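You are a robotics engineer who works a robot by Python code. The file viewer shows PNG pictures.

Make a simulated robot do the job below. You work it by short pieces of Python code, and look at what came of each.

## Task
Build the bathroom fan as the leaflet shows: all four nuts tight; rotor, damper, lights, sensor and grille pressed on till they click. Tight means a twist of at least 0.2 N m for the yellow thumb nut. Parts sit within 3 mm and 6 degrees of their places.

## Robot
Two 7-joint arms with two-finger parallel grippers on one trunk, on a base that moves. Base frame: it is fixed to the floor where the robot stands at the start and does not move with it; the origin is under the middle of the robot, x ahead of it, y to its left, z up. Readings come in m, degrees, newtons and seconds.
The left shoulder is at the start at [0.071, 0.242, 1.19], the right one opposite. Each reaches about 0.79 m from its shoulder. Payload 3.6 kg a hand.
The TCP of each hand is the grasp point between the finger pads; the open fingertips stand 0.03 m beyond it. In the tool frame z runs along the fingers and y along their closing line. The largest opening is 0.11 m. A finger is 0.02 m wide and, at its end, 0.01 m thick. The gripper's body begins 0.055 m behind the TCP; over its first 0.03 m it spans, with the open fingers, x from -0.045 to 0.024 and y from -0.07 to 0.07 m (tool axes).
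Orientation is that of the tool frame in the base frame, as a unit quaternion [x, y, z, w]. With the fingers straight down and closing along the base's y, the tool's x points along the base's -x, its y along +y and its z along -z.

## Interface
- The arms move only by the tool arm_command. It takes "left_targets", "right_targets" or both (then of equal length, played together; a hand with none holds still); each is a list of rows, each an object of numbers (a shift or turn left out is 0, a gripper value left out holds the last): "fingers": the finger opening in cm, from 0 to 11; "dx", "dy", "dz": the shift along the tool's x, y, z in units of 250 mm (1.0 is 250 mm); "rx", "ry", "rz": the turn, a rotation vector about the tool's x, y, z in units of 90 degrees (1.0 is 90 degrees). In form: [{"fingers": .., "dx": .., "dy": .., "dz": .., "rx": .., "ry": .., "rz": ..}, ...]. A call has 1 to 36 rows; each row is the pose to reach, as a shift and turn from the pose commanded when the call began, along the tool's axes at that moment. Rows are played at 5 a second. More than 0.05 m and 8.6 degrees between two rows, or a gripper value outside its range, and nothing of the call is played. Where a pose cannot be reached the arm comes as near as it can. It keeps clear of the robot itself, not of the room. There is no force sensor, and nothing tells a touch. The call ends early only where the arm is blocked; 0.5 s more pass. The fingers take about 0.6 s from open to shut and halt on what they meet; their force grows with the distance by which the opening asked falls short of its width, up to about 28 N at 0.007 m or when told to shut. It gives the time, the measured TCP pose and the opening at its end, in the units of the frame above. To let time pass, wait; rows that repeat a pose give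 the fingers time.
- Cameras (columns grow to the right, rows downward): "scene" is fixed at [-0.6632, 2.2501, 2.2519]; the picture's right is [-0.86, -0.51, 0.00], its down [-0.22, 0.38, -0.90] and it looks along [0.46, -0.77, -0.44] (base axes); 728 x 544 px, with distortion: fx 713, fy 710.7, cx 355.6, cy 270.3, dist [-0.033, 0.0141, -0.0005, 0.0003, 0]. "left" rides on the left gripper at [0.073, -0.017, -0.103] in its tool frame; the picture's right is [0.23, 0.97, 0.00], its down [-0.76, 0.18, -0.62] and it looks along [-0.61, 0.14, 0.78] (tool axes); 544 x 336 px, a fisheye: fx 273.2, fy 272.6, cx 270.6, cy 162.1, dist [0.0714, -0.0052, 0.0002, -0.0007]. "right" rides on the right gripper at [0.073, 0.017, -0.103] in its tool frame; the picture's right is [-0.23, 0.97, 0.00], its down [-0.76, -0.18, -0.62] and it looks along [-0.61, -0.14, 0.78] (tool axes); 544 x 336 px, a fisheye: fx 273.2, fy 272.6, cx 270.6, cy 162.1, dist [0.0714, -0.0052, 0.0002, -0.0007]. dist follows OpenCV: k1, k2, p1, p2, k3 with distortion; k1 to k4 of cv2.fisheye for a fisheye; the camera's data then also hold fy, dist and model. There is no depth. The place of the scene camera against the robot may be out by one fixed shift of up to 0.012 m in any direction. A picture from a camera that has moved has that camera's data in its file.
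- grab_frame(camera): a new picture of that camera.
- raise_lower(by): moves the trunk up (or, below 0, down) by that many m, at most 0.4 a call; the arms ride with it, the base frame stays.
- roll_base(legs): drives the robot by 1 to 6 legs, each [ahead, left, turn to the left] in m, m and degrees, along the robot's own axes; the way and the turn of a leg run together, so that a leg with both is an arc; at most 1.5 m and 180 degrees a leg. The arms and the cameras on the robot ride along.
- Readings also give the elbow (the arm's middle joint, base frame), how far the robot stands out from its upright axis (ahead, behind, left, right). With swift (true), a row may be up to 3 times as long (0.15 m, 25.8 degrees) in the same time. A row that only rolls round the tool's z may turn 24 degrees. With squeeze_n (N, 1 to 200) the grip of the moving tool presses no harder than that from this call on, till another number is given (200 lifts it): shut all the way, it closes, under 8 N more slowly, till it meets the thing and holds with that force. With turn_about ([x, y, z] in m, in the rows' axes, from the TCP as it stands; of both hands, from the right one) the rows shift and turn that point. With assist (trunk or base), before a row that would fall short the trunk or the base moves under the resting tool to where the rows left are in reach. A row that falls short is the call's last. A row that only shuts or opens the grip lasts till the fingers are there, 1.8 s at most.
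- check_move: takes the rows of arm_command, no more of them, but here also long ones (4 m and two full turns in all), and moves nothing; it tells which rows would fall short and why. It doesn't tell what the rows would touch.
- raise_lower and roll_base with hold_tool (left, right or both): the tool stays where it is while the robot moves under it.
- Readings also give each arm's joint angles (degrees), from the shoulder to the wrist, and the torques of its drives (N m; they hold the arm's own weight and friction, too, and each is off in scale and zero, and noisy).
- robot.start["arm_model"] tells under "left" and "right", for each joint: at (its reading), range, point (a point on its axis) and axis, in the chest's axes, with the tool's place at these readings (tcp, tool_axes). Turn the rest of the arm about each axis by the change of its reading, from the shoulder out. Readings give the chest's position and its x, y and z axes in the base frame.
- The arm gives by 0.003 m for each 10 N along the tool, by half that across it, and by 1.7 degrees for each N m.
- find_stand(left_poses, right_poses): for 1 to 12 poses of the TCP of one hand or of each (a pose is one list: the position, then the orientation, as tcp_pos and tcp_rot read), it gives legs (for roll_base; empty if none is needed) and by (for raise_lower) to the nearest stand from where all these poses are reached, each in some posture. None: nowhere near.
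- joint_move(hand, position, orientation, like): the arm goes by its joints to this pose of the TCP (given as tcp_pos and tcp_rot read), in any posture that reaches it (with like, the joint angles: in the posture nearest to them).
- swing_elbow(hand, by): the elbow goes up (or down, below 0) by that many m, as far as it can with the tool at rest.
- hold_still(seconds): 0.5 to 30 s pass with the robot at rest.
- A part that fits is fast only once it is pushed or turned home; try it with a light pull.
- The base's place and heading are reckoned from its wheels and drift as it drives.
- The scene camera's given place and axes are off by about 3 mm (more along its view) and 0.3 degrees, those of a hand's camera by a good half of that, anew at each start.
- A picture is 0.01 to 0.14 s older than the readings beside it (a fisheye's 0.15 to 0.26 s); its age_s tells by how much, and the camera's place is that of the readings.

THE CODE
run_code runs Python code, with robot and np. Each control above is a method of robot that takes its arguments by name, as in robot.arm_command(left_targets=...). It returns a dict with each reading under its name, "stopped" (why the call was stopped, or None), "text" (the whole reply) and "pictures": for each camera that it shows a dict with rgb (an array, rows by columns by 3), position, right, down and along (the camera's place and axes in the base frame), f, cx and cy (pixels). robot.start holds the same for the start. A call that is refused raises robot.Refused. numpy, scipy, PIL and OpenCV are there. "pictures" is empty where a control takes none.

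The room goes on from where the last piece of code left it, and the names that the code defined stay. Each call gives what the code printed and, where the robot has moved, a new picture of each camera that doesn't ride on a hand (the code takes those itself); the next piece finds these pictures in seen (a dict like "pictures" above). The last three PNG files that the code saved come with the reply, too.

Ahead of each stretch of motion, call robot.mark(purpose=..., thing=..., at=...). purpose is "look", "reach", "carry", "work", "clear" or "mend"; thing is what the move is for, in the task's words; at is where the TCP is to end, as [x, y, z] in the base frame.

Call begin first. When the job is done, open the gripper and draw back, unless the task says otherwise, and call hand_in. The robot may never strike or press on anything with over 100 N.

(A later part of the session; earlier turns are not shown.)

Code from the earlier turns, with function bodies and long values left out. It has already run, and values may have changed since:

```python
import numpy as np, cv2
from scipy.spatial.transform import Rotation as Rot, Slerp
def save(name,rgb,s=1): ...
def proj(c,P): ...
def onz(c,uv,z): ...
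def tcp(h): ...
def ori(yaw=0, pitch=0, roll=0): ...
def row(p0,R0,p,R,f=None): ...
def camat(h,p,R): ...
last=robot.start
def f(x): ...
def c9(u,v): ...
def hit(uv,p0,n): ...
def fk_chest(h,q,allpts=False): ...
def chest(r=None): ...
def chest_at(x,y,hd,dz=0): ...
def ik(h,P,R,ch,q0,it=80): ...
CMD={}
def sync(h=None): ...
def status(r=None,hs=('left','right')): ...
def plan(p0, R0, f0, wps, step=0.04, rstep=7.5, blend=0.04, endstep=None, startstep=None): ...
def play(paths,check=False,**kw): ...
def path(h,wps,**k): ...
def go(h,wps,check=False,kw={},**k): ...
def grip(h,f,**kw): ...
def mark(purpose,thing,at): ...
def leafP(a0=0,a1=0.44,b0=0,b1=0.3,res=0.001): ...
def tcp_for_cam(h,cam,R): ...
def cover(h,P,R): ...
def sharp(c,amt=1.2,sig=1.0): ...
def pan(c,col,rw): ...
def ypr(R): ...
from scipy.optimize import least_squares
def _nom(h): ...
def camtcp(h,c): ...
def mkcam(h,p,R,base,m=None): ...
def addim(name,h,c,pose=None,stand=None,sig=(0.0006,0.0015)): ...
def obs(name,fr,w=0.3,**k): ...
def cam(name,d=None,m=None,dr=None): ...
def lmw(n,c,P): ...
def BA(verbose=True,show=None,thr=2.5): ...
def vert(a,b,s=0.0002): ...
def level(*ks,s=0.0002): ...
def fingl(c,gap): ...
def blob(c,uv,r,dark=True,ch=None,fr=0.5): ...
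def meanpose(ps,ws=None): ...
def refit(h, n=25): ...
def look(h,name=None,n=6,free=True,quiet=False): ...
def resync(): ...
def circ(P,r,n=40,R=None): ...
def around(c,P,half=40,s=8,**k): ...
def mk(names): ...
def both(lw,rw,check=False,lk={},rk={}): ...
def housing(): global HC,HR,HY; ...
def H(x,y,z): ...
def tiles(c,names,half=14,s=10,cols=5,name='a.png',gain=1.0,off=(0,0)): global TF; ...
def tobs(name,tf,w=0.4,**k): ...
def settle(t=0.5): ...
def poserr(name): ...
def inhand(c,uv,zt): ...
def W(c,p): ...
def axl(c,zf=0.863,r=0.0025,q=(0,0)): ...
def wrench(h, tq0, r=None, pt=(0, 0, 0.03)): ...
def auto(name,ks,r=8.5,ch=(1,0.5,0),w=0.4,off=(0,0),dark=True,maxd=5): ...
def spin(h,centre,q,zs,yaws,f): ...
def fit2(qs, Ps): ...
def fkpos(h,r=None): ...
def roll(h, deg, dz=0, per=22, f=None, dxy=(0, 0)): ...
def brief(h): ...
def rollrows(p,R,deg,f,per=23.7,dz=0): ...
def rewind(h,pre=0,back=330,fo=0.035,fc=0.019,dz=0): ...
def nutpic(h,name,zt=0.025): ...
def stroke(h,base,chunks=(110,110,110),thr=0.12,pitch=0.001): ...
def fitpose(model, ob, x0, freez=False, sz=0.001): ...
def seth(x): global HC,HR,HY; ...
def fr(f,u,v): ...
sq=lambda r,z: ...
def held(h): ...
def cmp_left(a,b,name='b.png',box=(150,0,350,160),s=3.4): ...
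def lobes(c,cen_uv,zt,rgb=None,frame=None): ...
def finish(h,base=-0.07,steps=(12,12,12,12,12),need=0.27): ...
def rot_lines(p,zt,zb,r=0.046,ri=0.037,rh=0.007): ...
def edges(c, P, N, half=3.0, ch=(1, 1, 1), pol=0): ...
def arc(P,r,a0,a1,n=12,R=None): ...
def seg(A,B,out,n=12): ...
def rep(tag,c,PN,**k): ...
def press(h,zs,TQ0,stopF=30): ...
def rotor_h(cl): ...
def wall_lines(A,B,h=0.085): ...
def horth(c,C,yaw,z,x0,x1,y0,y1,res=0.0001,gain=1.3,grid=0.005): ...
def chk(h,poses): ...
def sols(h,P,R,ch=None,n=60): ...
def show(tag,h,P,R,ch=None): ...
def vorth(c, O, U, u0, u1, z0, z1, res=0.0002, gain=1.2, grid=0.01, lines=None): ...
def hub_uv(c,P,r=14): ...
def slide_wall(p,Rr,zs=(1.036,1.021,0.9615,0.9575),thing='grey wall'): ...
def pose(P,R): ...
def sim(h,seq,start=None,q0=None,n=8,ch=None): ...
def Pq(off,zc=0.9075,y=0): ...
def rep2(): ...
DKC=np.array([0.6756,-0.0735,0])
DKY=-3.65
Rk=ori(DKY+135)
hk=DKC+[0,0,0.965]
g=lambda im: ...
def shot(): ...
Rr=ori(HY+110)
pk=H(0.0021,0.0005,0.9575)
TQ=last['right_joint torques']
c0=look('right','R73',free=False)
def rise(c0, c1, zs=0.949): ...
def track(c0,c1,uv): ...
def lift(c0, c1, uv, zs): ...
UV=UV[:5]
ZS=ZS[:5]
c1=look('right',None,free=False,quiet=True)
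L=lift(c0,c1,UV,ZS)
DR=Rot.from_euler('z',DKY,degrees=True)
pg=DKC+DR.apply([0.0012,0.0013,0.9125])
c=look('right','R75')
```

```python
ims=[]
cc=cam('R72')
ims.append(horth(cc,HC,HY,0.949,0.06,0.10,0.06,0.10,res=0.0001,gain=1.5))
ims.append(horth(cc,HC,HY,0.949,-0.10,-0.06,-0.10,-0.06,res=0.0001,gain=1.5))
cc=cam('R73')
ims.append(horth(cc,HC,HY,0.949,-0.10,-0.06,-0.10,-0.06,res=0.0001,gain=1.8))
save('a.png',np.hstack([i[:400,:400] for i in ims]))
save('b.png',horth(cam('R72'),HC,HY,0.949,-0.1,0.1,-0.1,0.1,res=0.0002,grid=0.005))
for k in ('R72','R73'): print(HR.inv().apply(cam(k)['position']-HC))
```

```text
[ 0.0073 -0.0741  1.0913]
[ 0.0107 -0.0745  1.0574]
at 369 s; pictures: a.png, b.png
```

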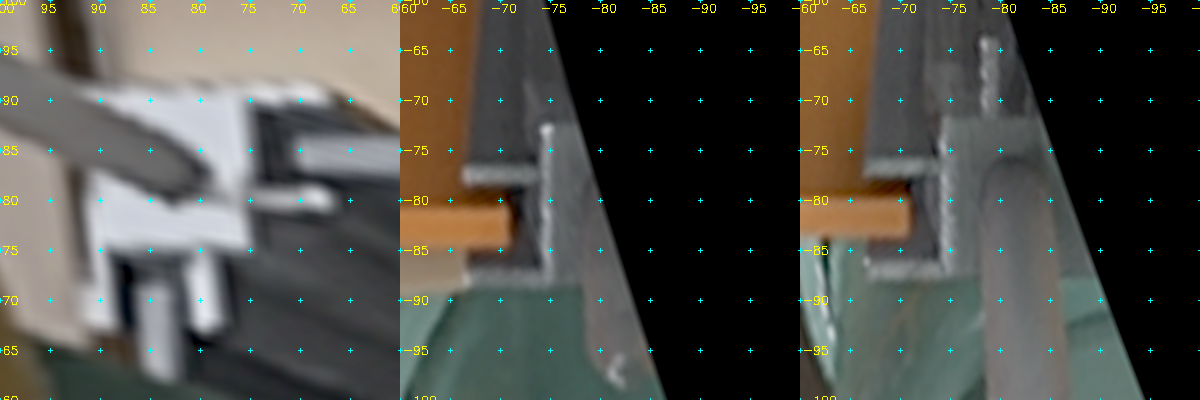

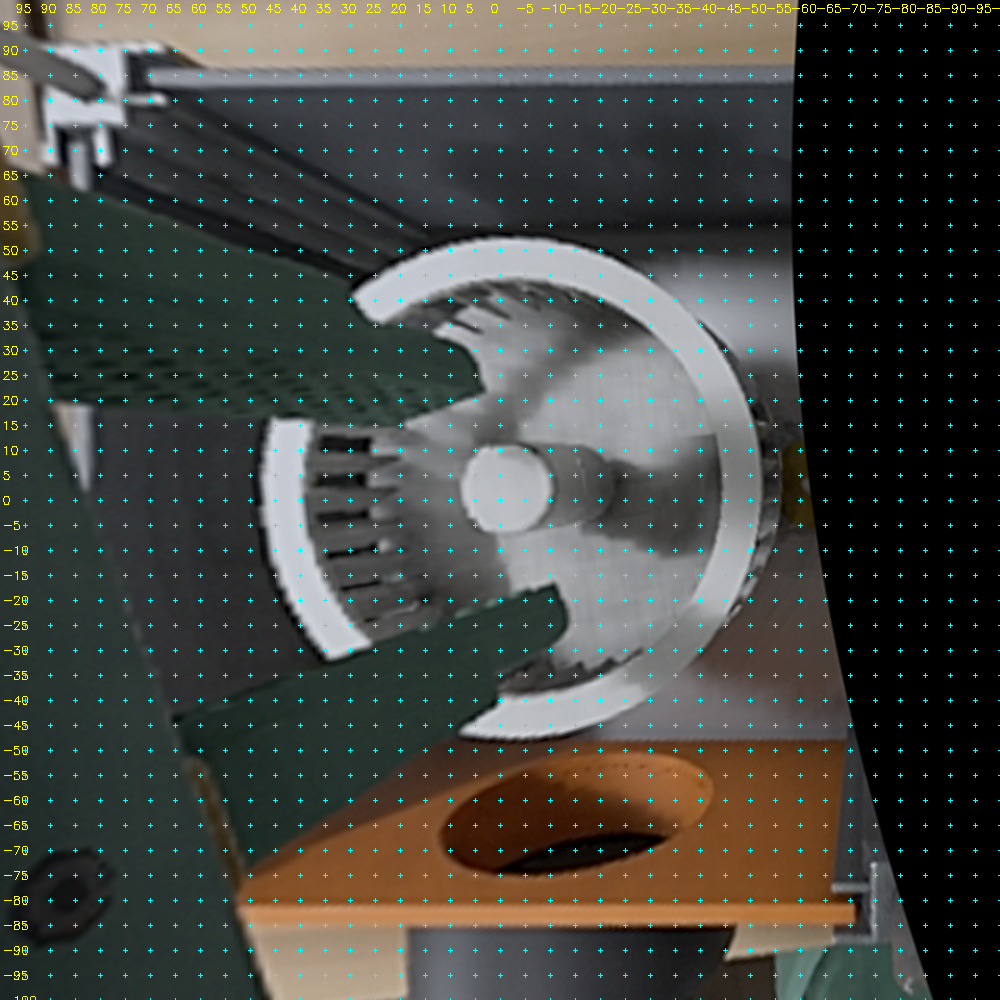

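```python
seth(np.r_[H(0.0017,0.0005,0)[:2],HY+0.25]);ex=HR.apply([1.,0,0]);ey=HR.apply([0,1.,0]);print(HC,HY)
Rkp=ori(HY+135-0.1)
ph=H(0.00045,-0.0004,1.014)
mark('carry','teal deck',ph)
wps=[(pg+[0,0,0.04],Rk),(np.r_[pg[:2]+[-0.012,0.025],1.045],Rk),(H(0,-0.02,1.045),Rkp),(ph,Rkp)]
go('right',wps,step=0.03,blend=0.025,endstep=0.008);brief('right')
settle();status()
c=look('right','R76');cl=look('left','L76')
save('a.png',c['rgb'],2);save('b.png',cl['rgb'][::-1,::-1][120:300,250:480].copy(),5)
zt=c['tp'][2]-0.0319
save('c.png',horth(c,HC,HY,zt,-0.1,0.1,-0.1,0.1,res=0.00022,grid=0.01))
print(HR.inv().apply(c['tp']-HC))
```

```text
[0.5895 0.1555 0.    ] -10.55
t 372.3 z 1.0118 fk 1.0124 cmd 1.0140 dxy [1.4 1.3] lag 0.2 q7 98.5 tq [13.37, 0.45, 7.53, -0.1, 0.05, 0.03, -0.07] gap 0.0856
t 372.8 stopped: None
left [0.4693 0.4197 1.0286] yaw/pitch/roll [-45.02  29.93   0.15] gap 0.0806 q [-19.5, 78.8, 4.0, 128.1, 91.6, -60.8, 5.9] tq [6.25, 8.73, 5.63, 2.63, 0.13, 0.49, 0.07] elbow [0.1567, 0.6343, 1.2463]
right [0.5914 0.1561 1.012 ] yaw/pitch/roll [124.56   0.01   0.26] gap 0.0856 q [89.4, -6.3, -106.7, 62.0, -111.7, 87.5, 98.5] tq [13.09, 0.47, 7.34, -0.18, 0.03, 0.03, -0.07] elbow [0.4612, -0.0937, 1.2818]
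right R76 pose [0.5905 0.1558 1.013 ] [124.44  -0.02   0.14] meas-cmd mm [ 1.3  1.4 -1.9] deg [ 0.12 -0.24  0.19] gap 0.0856
left L76 pose [0.4689 0.4197 1.0293] [-44.97  30.01   0.11] meas-cmd mm [-1.8 -0.4 -1. ] deg [-0.11  0.13 -0.07] gap 0.0806
[0.001  0.0005 1.013 ]
at 373 s; pictures: scene, a.png, b.png, c.png
```

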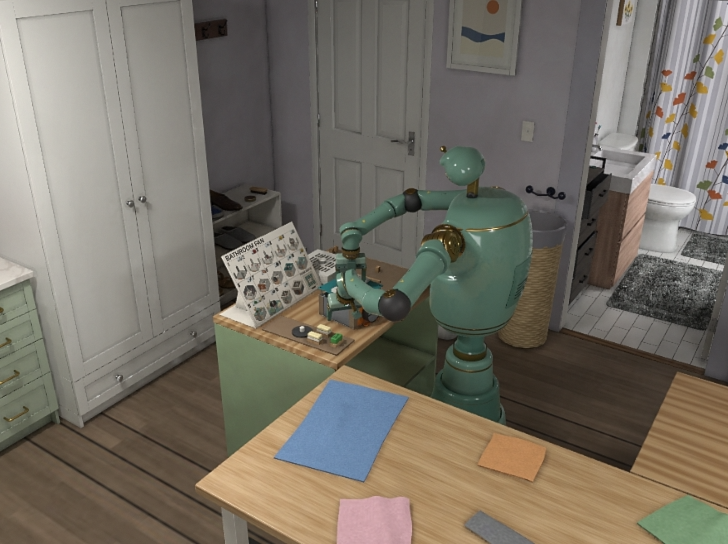

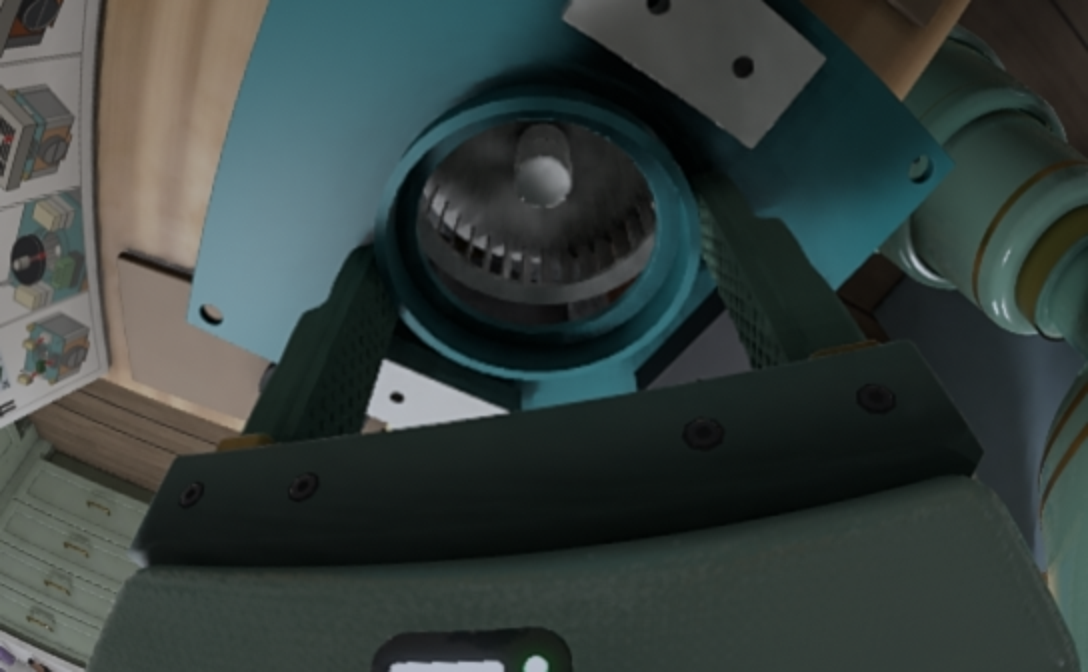

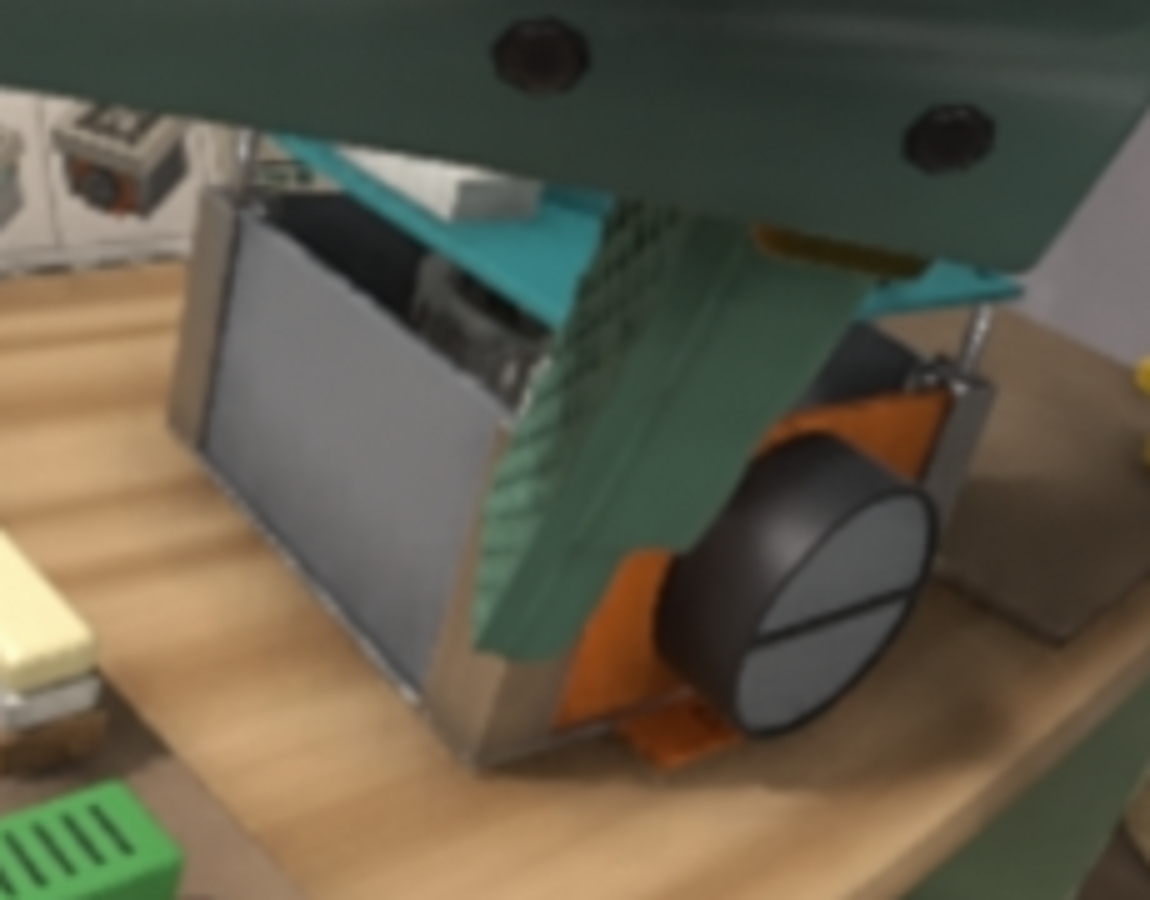

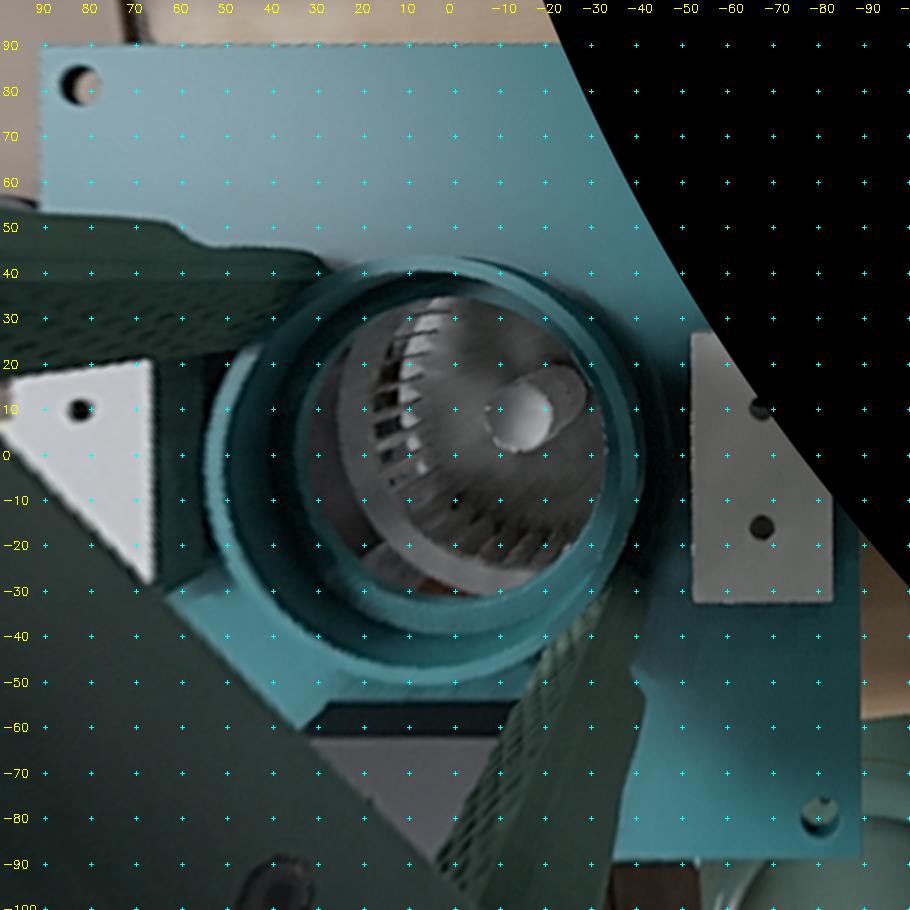

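```python
print(HR.inv().apply(c['position']-HC))
TQ=last['right_joint torques']
p=H(-0.0001,-0.0012,0)
mark('carry','teal deck',np.r_[p[:2],0.984])
go('right',[(np.r_[p[:2],1.0115],Rkp),(np.r_[p[:2],0.998],Rkp)],step=0.005,blend=0.001);brief('right');F=wrench('right',TQ);print(F)
settle()
c=look('right','R77',free=False)
zt=c['tp'][2]-0.0319
save('c.png',horth(c,HC,HY,zt,-0.1,0.1,-0.1,0.1,res=0.00022,grid=0.01))
```

```text
[ 0.0388 -0.0636  1.1146]
t 373.9 z 0.9980 fk 0.9968 cmd 0.9980 dxy [0.7 0.8] lag 0.2 q7 99.4 tq [12.53, -0.2, 7.32, 0.09, 0.05, 0.04, -0.08] gap 0.0856
[ 0.1903 -0.2587  0.8494]
right R77 pose [0.5896 0.1554 0.997 ] [124.53  -0.08   0.26] meas-cmd mm [ 0.5  1.  -1. ] deg [ 0.08 -0.26  0.18] gap 0.0856
at 374 s; pictures: scene, c.png
```

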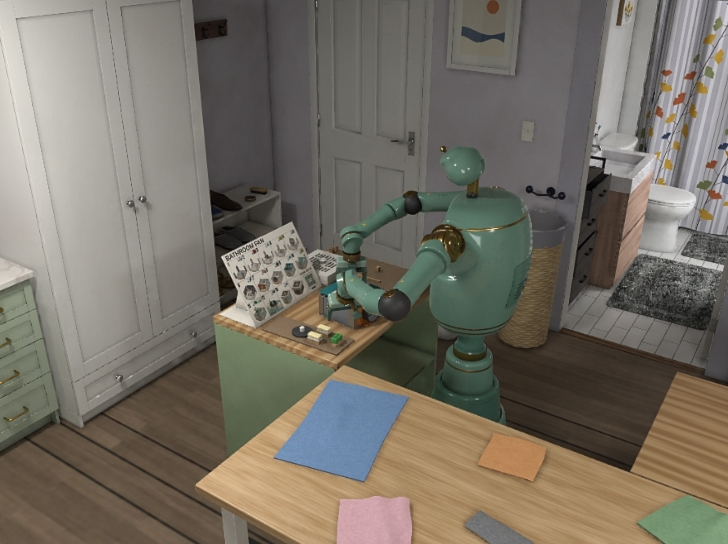

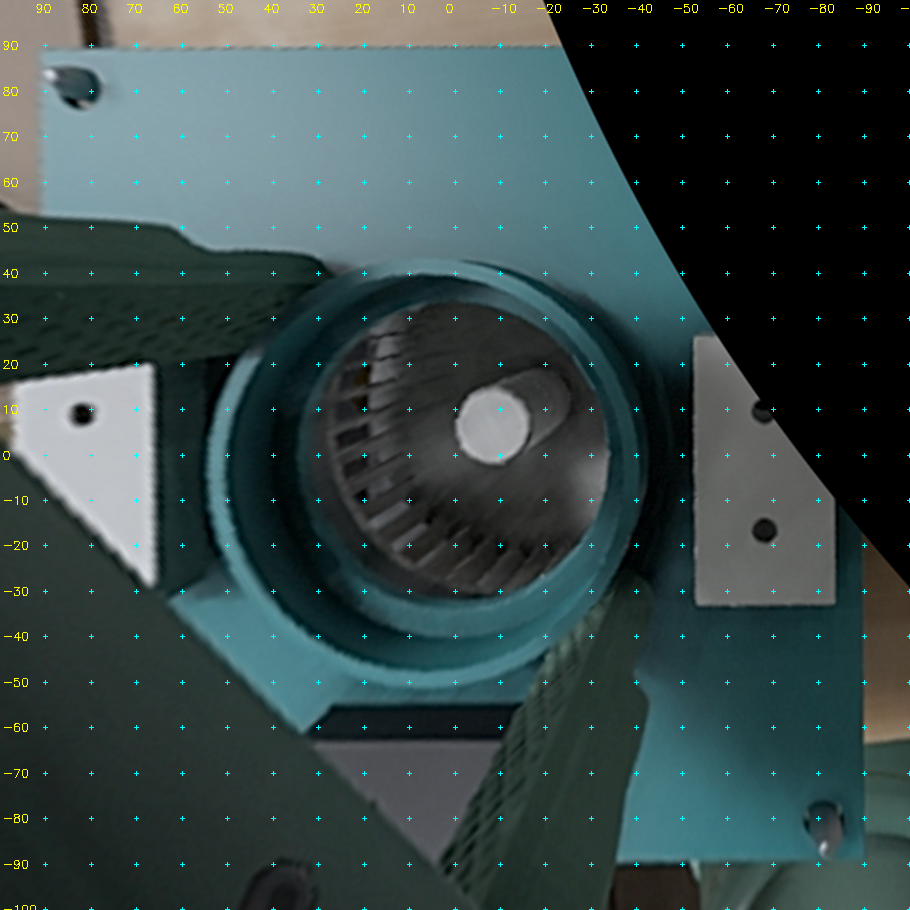

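```python
go('right',[(np.r_[p[:2],0.9835],Rkp)],step=0.006,endstep=0.003);brief('right');print(wrench('right',TQ))
if wrench('right',TQ)[2]<3:
    go('right',[(np.r_[p[:2],0.9815],Rkp)],step=0.004);brief('right');print(wrench('right',TQ))
settle()
c=look('right','R78',free=False);cl=look('left','L78')
save('a.png',c['rgb'],2);save('b.png',cl['rgb'][::-1,::-1][120:300,250:480].copy(),5)
for k in ('R74','R75'):
    pass
print(onz(cam('R74'),(503.5,124),0.880))
```

```text
t 375.7 z 0.9839 fk 0.9841 cmd 0.9835 dxy [-0.4  1.4] lag 0.1 q7 98.6 tq [12.19, -0.89, 6.53, -0.11, -0.08, -0.01, -0.05] gap 0.0856
[-0.3366 -0.2004  2.55  ]
t 376.2 z 0.9838 fk 0.9840 cmd 0.9815 dxy [-0.1  1.3] lag 0.2 q7 98.3 tq [10.36, -0.67, 5.34, 0.23, 0.01, -0.16, 0.01] gap 0.0856
[-0.3912 -1.1602  7.4579]
right R78 pose [0.5889 0.1558 0.9834] [124.53  -0.02  -0.03] meas-cmd mm [-0.3  1.5  1.9] deg [-0.03  0.01  0.18] gap 0.0856
left L78 pose [0.4681 0.42   1.0297] [-44.93  30.     0.1 ] meas-cmd mm [-3.   0.1 -0.2] deg [-0.08  0.13  0.01] gap 0.0806
[ 0.4635 -0.1565  0.88  ]
at 377 s; pictures: scene, a.png, b.png
```

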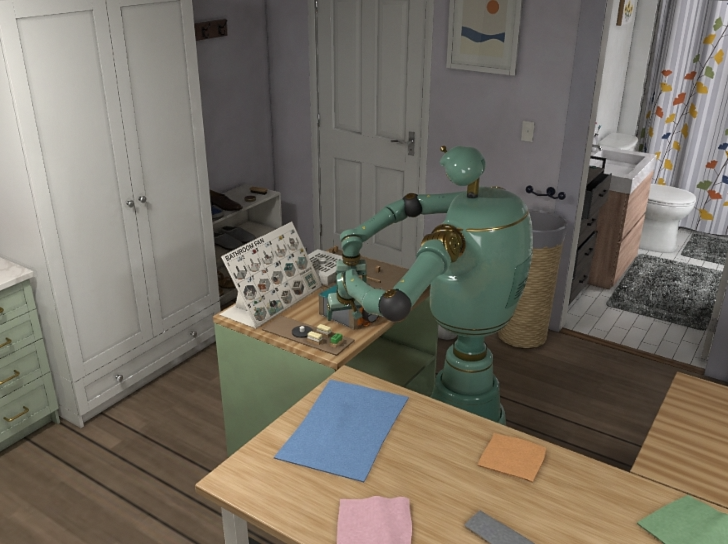

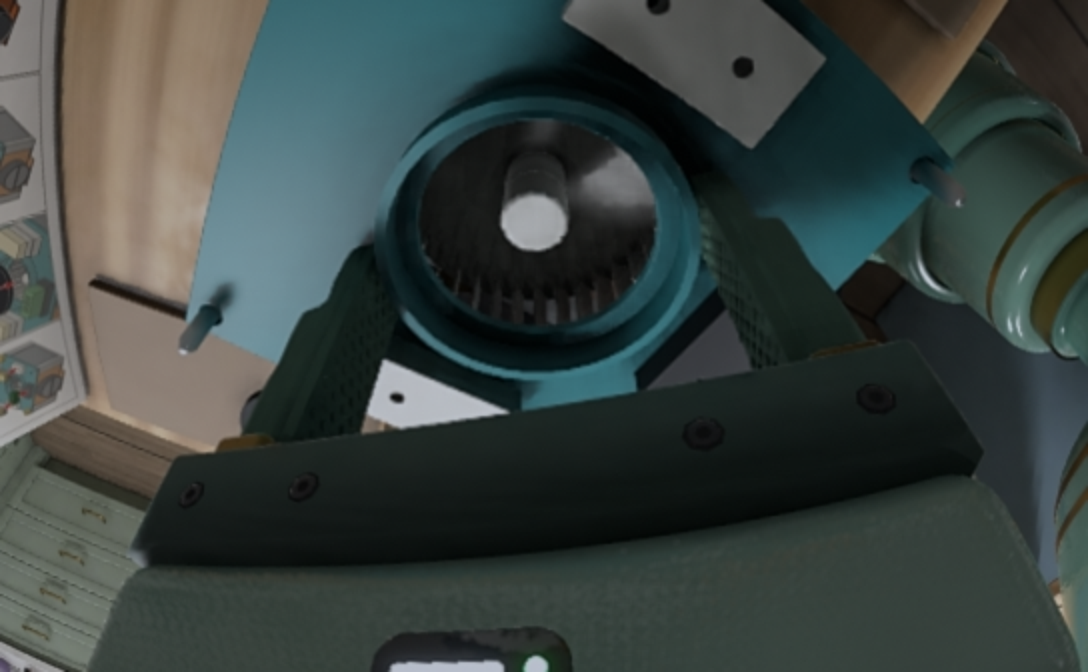

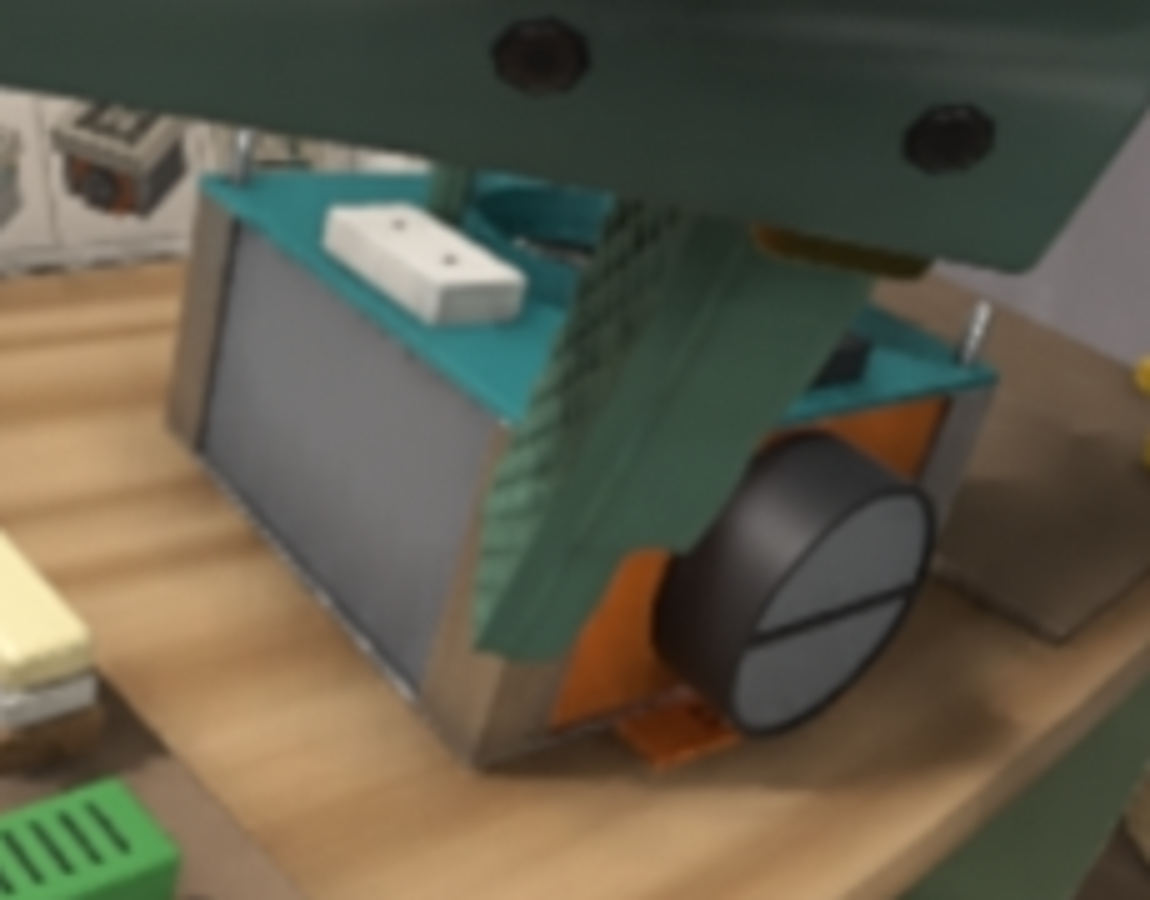

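```python
pc=CMD['right'][0].copy()
mark('clear','teal deck',pc+[0,0,0.05])
play({'right':[(pc+[0,0,0.002],Rkp,0.098),(pc+[0,0,0.003],Rkp,0.098)]})
N3=np.array([0.4618,-0.1572,0]);Rn=ori(200)
rw=[(pc+[0,0,0.05],Rkp,0.098),(np.array([0.53,0.0,1.035]),ori(165),0.06),(N3+[0,0,0.97],Rn,0.042),(N3+[0,0,0.93],Rn,0.042)]
sim('right',rw+[(H(-0.081,0.081,1.02),ori(310))])
mark('reach','yellow nut',N3+[0,0,0.93])
go('right',rw,step=0.035,blend=0.025,endstep=0.012);brief('right')
settle()
c=look('right','R79');save('a.png',c['rgb'],2);save('b.png',horth(c,N3,0,0.880,-0.025,0.025,-0.025,0.025,res=0.0001))
print(c['tp']-N3)
```

```text
[0.589 0.154 1.032] [  92.   -5. -106.   64. -111.   89.   99.] err 0.0000 turn 0 elbow [ 0.46 -0.1   1.29]
[0.53  0.    1.035] [  99.   24. -113.  104. -113.   82.   71.] err 0.0000 turn 41 elbow [ 0.45 -0.26  1.33]
[ 0.462 -0.157  0.97 ] [ 101.   51. -131.  122. -125.   68.   36.] err 0.0000 turn 35 elbow [ 0.37 -0.38  1.32]
[ 0.462 -0.157  0.93 ] [  95.   48. -132.  118. -128.   64.   39.] err 0.0001 turn 0 elbow [ 0.38 -0.37  1.3 ]
[0.525 0.25  1.02 ] [  92.  -22. -112.   56. -103.   85.  -78.] err 0.0001 turn 110 elbow [ 0.43 -0.01  1.29]
t 380.9 z 0.9273 fk 0.9271 cmd 0.9300 dxy [ 1.4 -3.2] lag -0.1 q7 35.4 tq [9.14, 1.55, 6.28, 1.51, -0.04, 0.01, -0.05] gap 0.0424
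right R79 pose [ 0.4621 -0.159   0.9288] [-160.09    0.03    0.06] meas-cmd mm [ 0.5 -3.2 -2.1] deg [ 0.07  0.12 -0.19] gap 0.0424
[ 0.0003 -0.0018  0.9288]
at 381 s; pictures: scene, a.png, b.png
```

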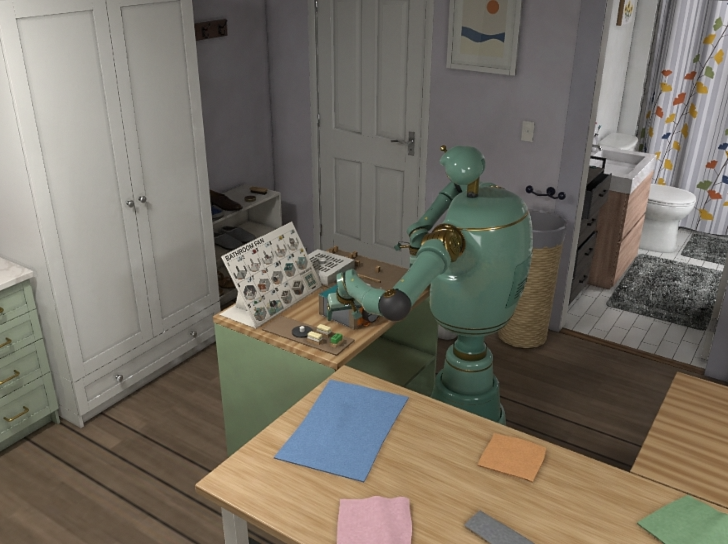

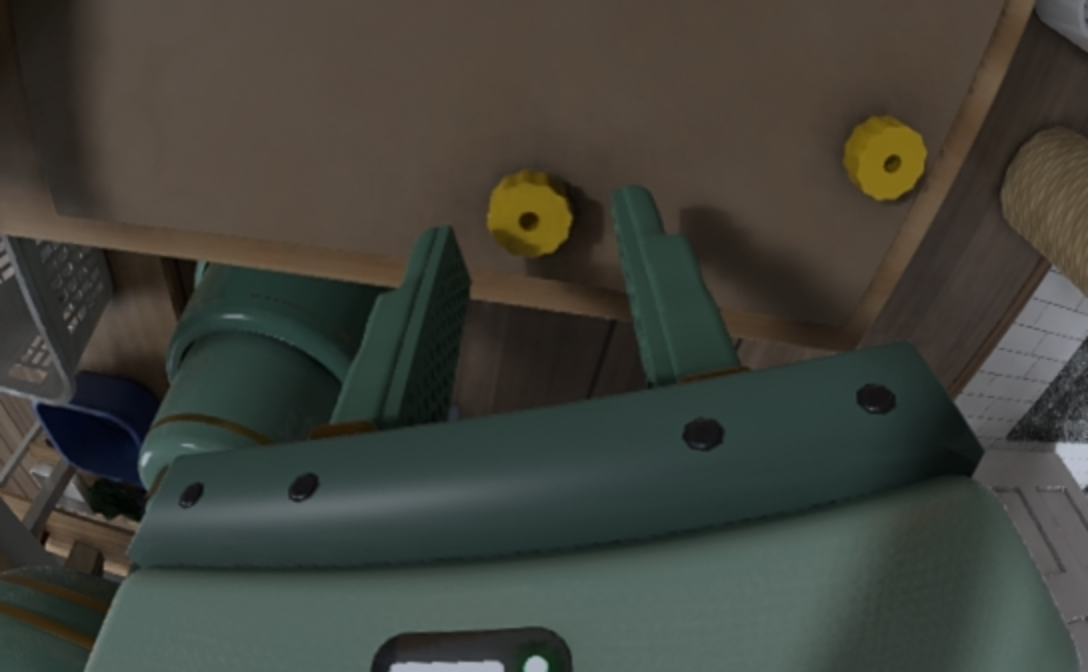

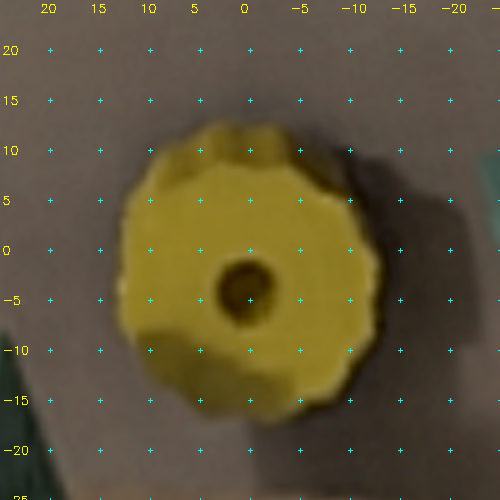

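```python
N4=onz(c,(445.5,81.3),0.880);print('nut4',N4)
pn=N3+[-0.0042,0.0018,0.9]
mark('reach','yellow nut',pn)
go('right',[(pn+[0,0,0.015],Rn,0.04),(pn,Rn,0.038)],step=0.012,blend=0.003,endstep=0.006);brief('right')
settle()
c=look('right','R80');print(c['tp']-N3)
im1=horth(c,N3,0,0.880,-0.025,0.025,-0.025,0.025,res=0.0001)
save('a.png',im1)
```

```text
nut4 [ 0.4962 -0.2687  0.88  ]
t 382.5 z 0.8998 fk 0.9000 cmd 0.9000 dxy [ 0.5 -1.8] lag -0.2 q7 38.1 tq [9.11, 1.63, 6.16, 1.73, -0.05, 0.0, -0.06] gap 0.0382
right R80 pose [ 0.4581 -0.1561  0.8996] [-160.09    0.02    0.04] meas-cmd mm [ 0.9 -1.3 -0.8] deg [ 0.06  0.08 -0.19] gap 0.0382
[-0.0037  0.0011  0.8996]
at 383 s; pictures: scene, a.png
```

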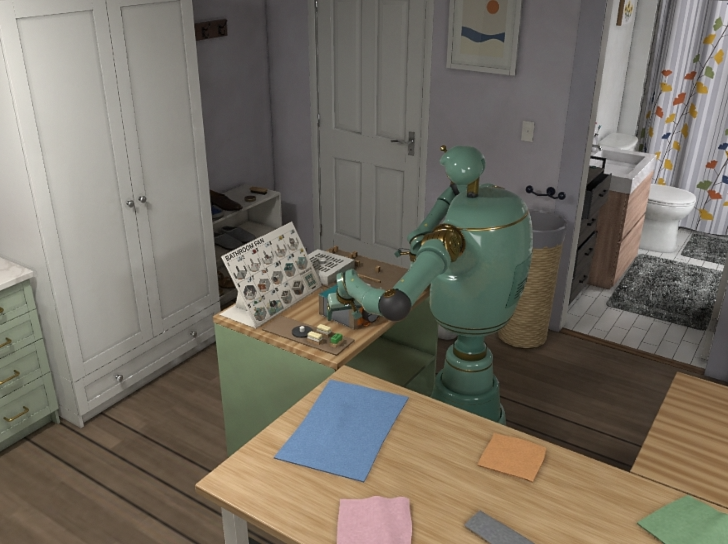

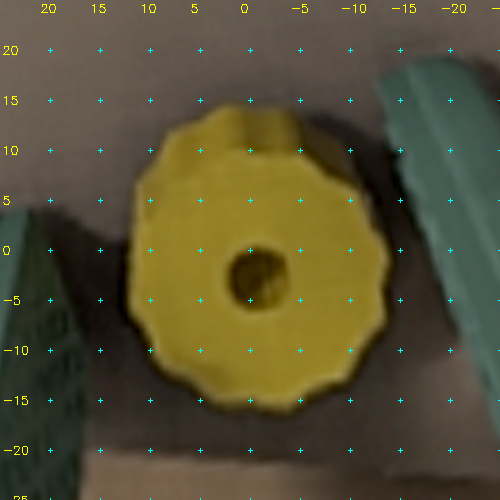

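```python
pn2=pn+[0.0004,-0.001,-0.001]
play({'right':[(pn2,Rn,0.034),(pn2,Rn,0.017)]});settle();brief('right');print(held('right'))
c=look('right','R81');cN=c
if held('right'):
    SB=H(0.081,-0.081,0);Rs=ori(345)
    ph=SB+[0,0,1.014]
    rw=[(pn2+[0,0,0.05],ori(205)),(np.array([0.54,-0.09,1.02]),ori(270)),(SB+[-0.01,-0.01,1.035],ori(338)),(ph,Rs)]
    sim('right',rw)
    mark('carry','yellow nut',ph)
    go('right',rw,step=0.035,rstep=8.2,blend=0.025,endstep=0.008);brief('right')
    settle()
    c=look('right','R82');save('a.png',c['rgb'],2)
    save('b.png',np.hstack([cN['rgb'][80:170,220:320],c['rgb'][80:170,220:320]]),7)
    save('c.png',horth(c,HC,HY,0.952,0.04,0.11,-0.11,-0.04,res=0.0001))
    print(HR.inv().apply(c['tp']-HC),HR.inv().apply(c['position']-HC))
```

```text
t 384.4 z 0.8980 fk 0.8984 cmd 0.8990 dxy [0.1 0.6] lag 0.0 q7 37.7 tq [8.78, 1.45, 6.34, 1.32, -0.11, -0.11, -0.1] gap 0.0238
True
right R81 pose [ 0.4581 -0.1561  0.8985] [-159.97    0.05    0.01] meas-cmd mm [ 0.1  0.5 -0.9] deg [-0.02  0.11  0.07] gap 0.0238
[ 0.458 -0.156  0.949] [  93.   51. -126.  120. -130.   70.   31.] err 0.0001 turn 5 elbow [ 0.37 -0.38  1.29]
[ 0.54 -0.09  1.02] [ 106.   34. -126.  107. -107.   70.  -40.] err 0.0000 turn 65 elbow [ 0.42 -0.31  1.36]
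[0.644 0.051 1.035] [ 100.    4. -121.   65.  -92.   78. -125.] err 0.0001 turn 68 elbow [ 0.47 -0.15  1.33]
[0.654 0.061 1.014] [  96.    0. -121.   57.  -91.   78. -135.] err 0.0002 turn 7 elbow [ 0.47 -0.13  1.31]
t 389.1 z 1.0129 fk 1.0153 cmd 1.0140 dxy [-0.2  0.9] lag -0.1 q7 -134.6 tq [13.39, 1.08, 6.28, -1.09, 0.1, 0.03, -0.1] gap 0.0238
right R82 pose [0.6541 0.061  1.0136] [-15.04   0.02  -0.12] meas-cmd mm [-0.3  0.1 -0.8] deg [ 0.2  -0.08 -0.06] gap 0.0238
[ 0.0808 -0.081   1.0136] [ 0.0103 -0.0574  1.1152]
at 390 s; pictures: scene, a.png, b.png, c.png
```

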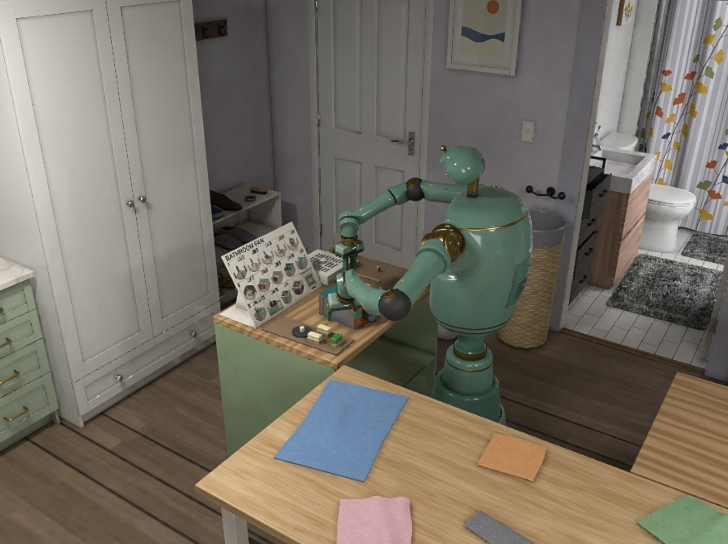

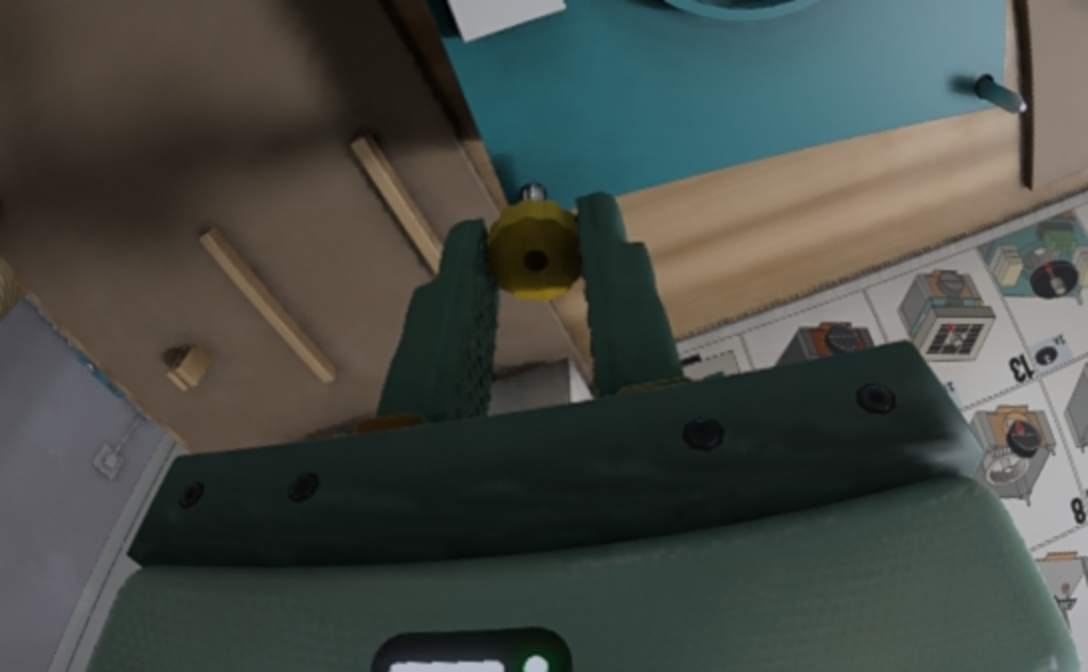

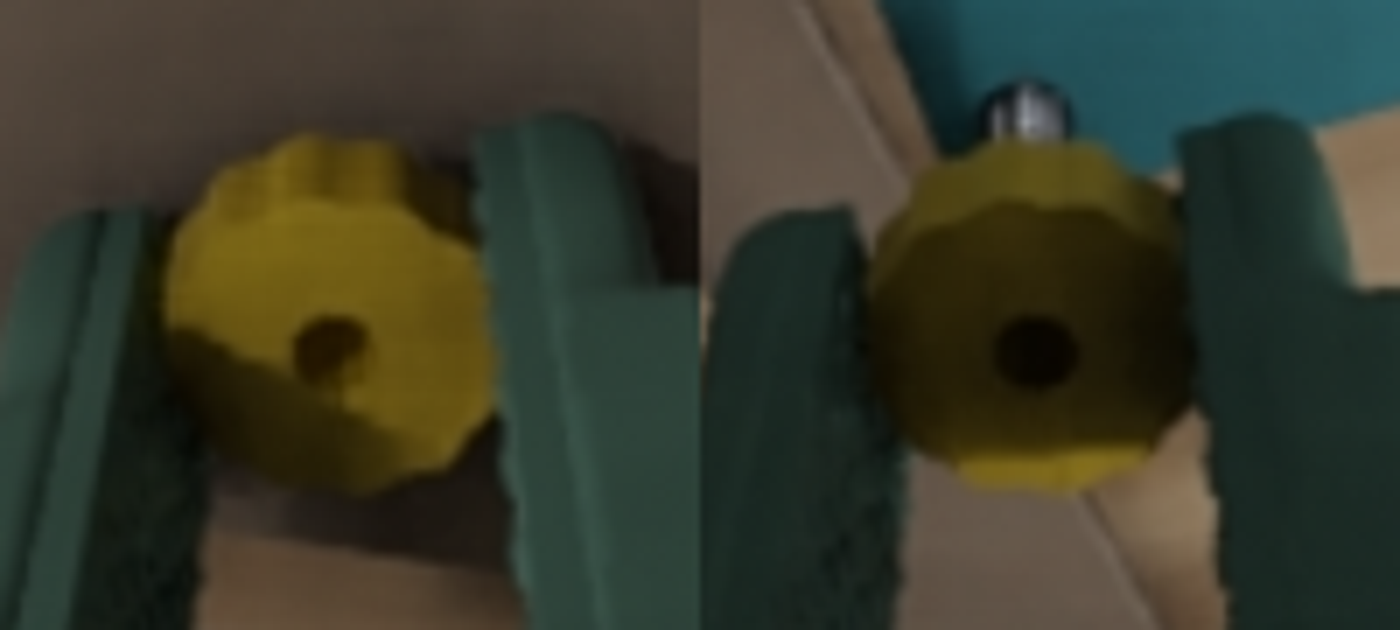

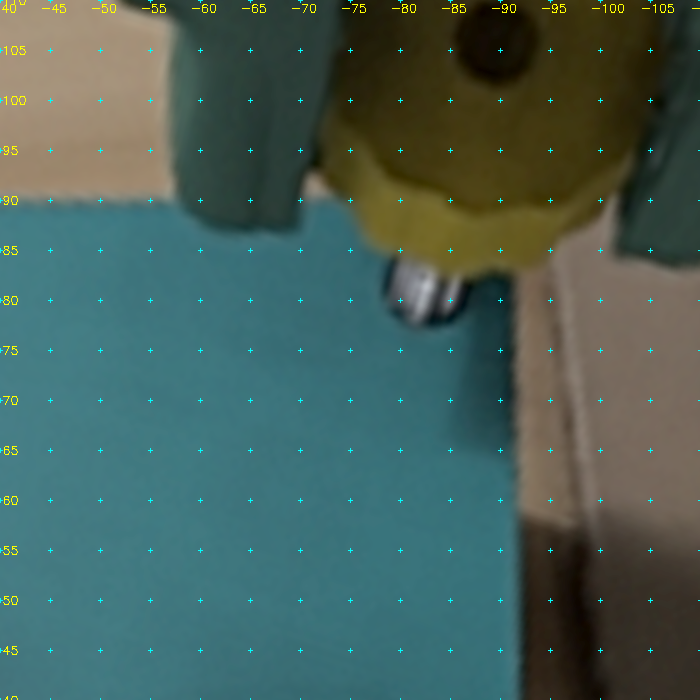

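```python
q=inhand(c,(267.4,129.8),0.0185);print('nut in hand',q)
hn=W(c,q);S=H(0.0812,-0.0825,0);d=(S-hn)*[1,1,0];print('delta',d, HR.inv().apply(hn-HC))
print('BL pin base',HR.inv().apply(onz(c,(492,42.5),0.952)-HC))
TQ=last['right_joint torques']
p=CMD['right'][0]+d
mark('carry','yellow nut',np.r_[p[:2],0.99])
go('right',[(np.r_[p[:2],1.008],Rs)],step=0.004);brief('right');settle()
c=look('right','R83');hn=W(c,q);print(HR.inv().apply(hn-HC))
save('c.png',horth(c,HC,HY,0.952,0.04,0.11,-0.11,-0.04,res=0.0001))
```

```text
nut in hand [ 0.0003 -0.0001  0.0185]
delta [ 0.0004 -0.0015 -0.    ] [ 0.0805 -0.0811  0.9951]
BL pin base [0.0803 0.08   0.952 ]
t 390.4 z 1.0082 fk 1.0089 cmd 1.0080 dxy [0.7 1.9] lag -0.1 q7 -134.8 tq [13.27, 0.73, 5.77, -1.36, 0.02, 0.03, -0.07] gap 0.0238
right R83 pose [0.6551 0.06   1.0083] [-15.06   0.01  -0.11] meas-cmd mm [0.7 1.1 0.6] deg [ 0.21 -0.07 -0.1 ] gap 0.0238
[ 0.0816 -0.0819  0.9898]
at 391 s; pictures: scene, c.png
```

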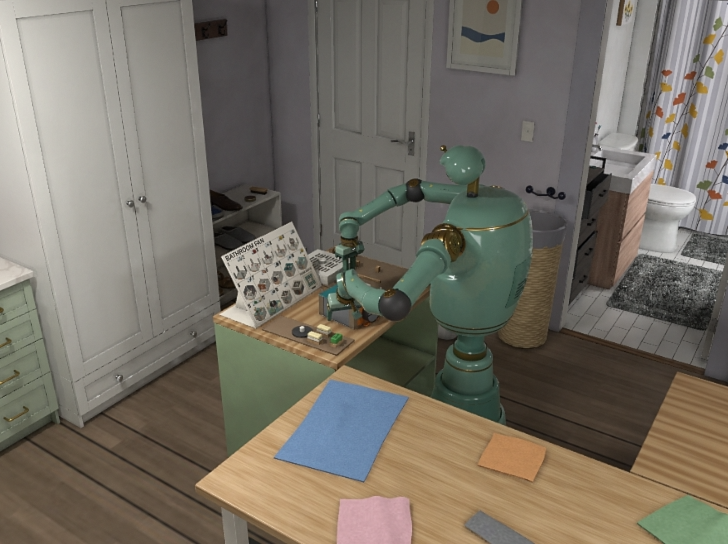

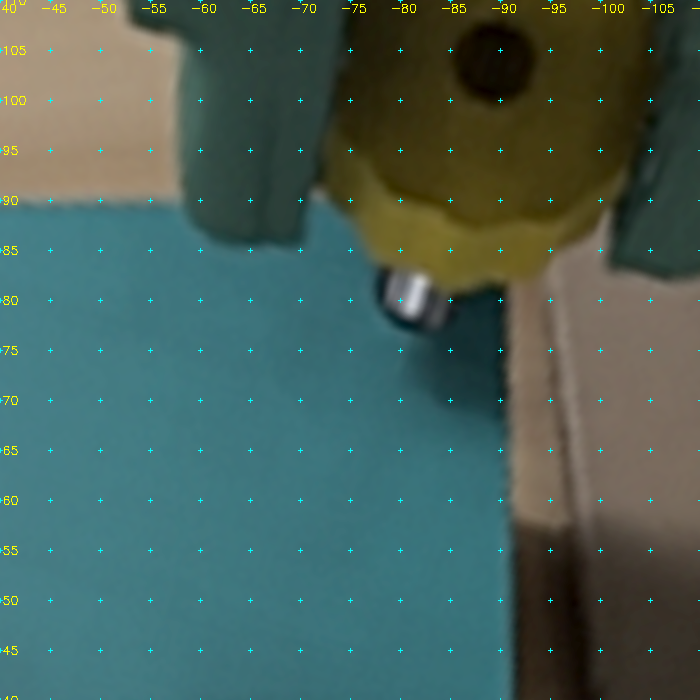

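```python
p=CMD['right'][0]-0.0004*ex
rows=[(np.r_[p[:2],z],ori(345+a),0.017) for z,a in zip((1.005,1.0025,1.0,0.997,0.994),(4,10,16,21,24))]
play({'right':rows});brief('right');F=wrench('right',TQ);print(F)
if F[2]<4: press('right',(0.990,0.9875,0.9855),TQ,stopF=4)
settle();c,im=nutpic('right','R84');save('a.png',im)
```

```text
t 392.4 z 0.9920 fk 0.9931 cmd 0.9940 dxy [-0.1  1.8] lag 0.1 q7 -159.5 tq [13.38, 0.38, 5.66, -1.17, -0.03, -0.04, -0.04] gap 0.0238
[-0.4221 -0.2734  1.0493]
cmd 0.9900 z 0.9892 fk 0.9911 F [1.4 0.5 1.4] gap 0.0238
cmd 0.9875 z 0.9874 fk 0.9886 F [0.7 0.4 2.1] gap 0.0238
cmd 0.9855 z 0.9874 fk 0.9891 F [ 1.4 -0.6  5.7] gap 0.0238
Traceback (most recent call last):
  File "code154", line 6, in <module>
    settle();c,im=nutpic('right','R84');save('a.png',im)
                  ~~~~~~^^^^^^^^^^^^^^^
  File "code53", line 12, in nutpic
    c=look(h,None,free=False,quiet=True);return c,crop(sharp(c),222,85,314,165,5,gain=1.5,name=name)
                                                  ~~~~^^^^^^^^^^^^^^^^^^^^^^^^^^^^^^^^^^^^^^^^^^^^^^
ValueError: unknown file extension:
at 395 s; pictures: scene
```

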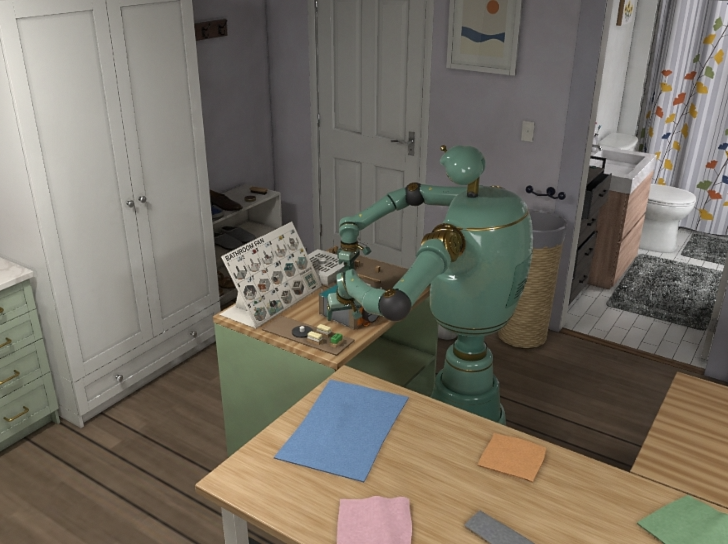

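```python
mark('work','yellow nut',np.r_[p[:2],0.9845])
ims=[]
c,im=nutpic('right',None);ims.append(im)
t=stroke('right',-0.07,(110,110,105))
c,im=nutpic('right',None);ims.append(im)
if not t:
    rewind('right',back=325,fc=0.017,dz=0.001);brief('right');print('held',held('right'))
    c,im=nutpic('right',None);ims.append(im)
    if held('right'):
        t=stroke('right',-0.07,(165,160))
        c,im=nutpic('right',None);ims.append(im)
print(t,CMD['right'][0]);save('a.png',np.hstack(ims)[:,:1840])
```

```text
t 396.1 z 0.9877 fk 0.9879 cmd 0.9852 dxy [-1.2 -1.1] lag 0.1 q7 -49.2 tq [11.88, -0.82, 6.21, -1.05, 0.1, -0.52, -0.11] gap 0.0238
t 397.5 z 0.9873 fk 0.9877 cmd 0.9849 dxy [-1.6  2.2] lag 0.3 q7 60.6 tq [11.71, 0.75, 4.12, -1.4, -0.29, -0.4, -0.04] gap 0.0238
t 399.0 z 0.9866 fk 0.9878 cmd 0.9846 dxy [-0.4 -0.2] lag 0.4 q7 165.4 tq [11.7, 2.29, 2.81, -1.27, -0.33, 0.31, -0.08] gap 0.0238
t 403.5 z 0.9853 fk 0.9856 cmd 0.9856 dxy [1.5 0.2] lag 0.3 q7 -159.4 tq [13.07, 0.0, 5.4, -1.36, -0.01, -0.15, -0.1] gap 0.0242
held True
t 405.5 z 0.9850 fk 0.9858 cmd 0.9851 dxy [-1.7 -0.8] lag 0.0 q7 5.6 tq [14.42, 1.7, 6.23, -2.43, -0.55, -0.8, -0.09] gap 0.0242
t 407.5 z 0.9845 fk 0.9846 cmd 0.9847 dxy [0.7 1.1] lag 0.2 q7 165.6 tq [12.85, 0.81, 5.35, -0.37, 0.03, 0.17, -0.05] gap 0.0241
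False [0.6543 0.0595 0.9847]
at 408 s; pictures: scene, a.png
```

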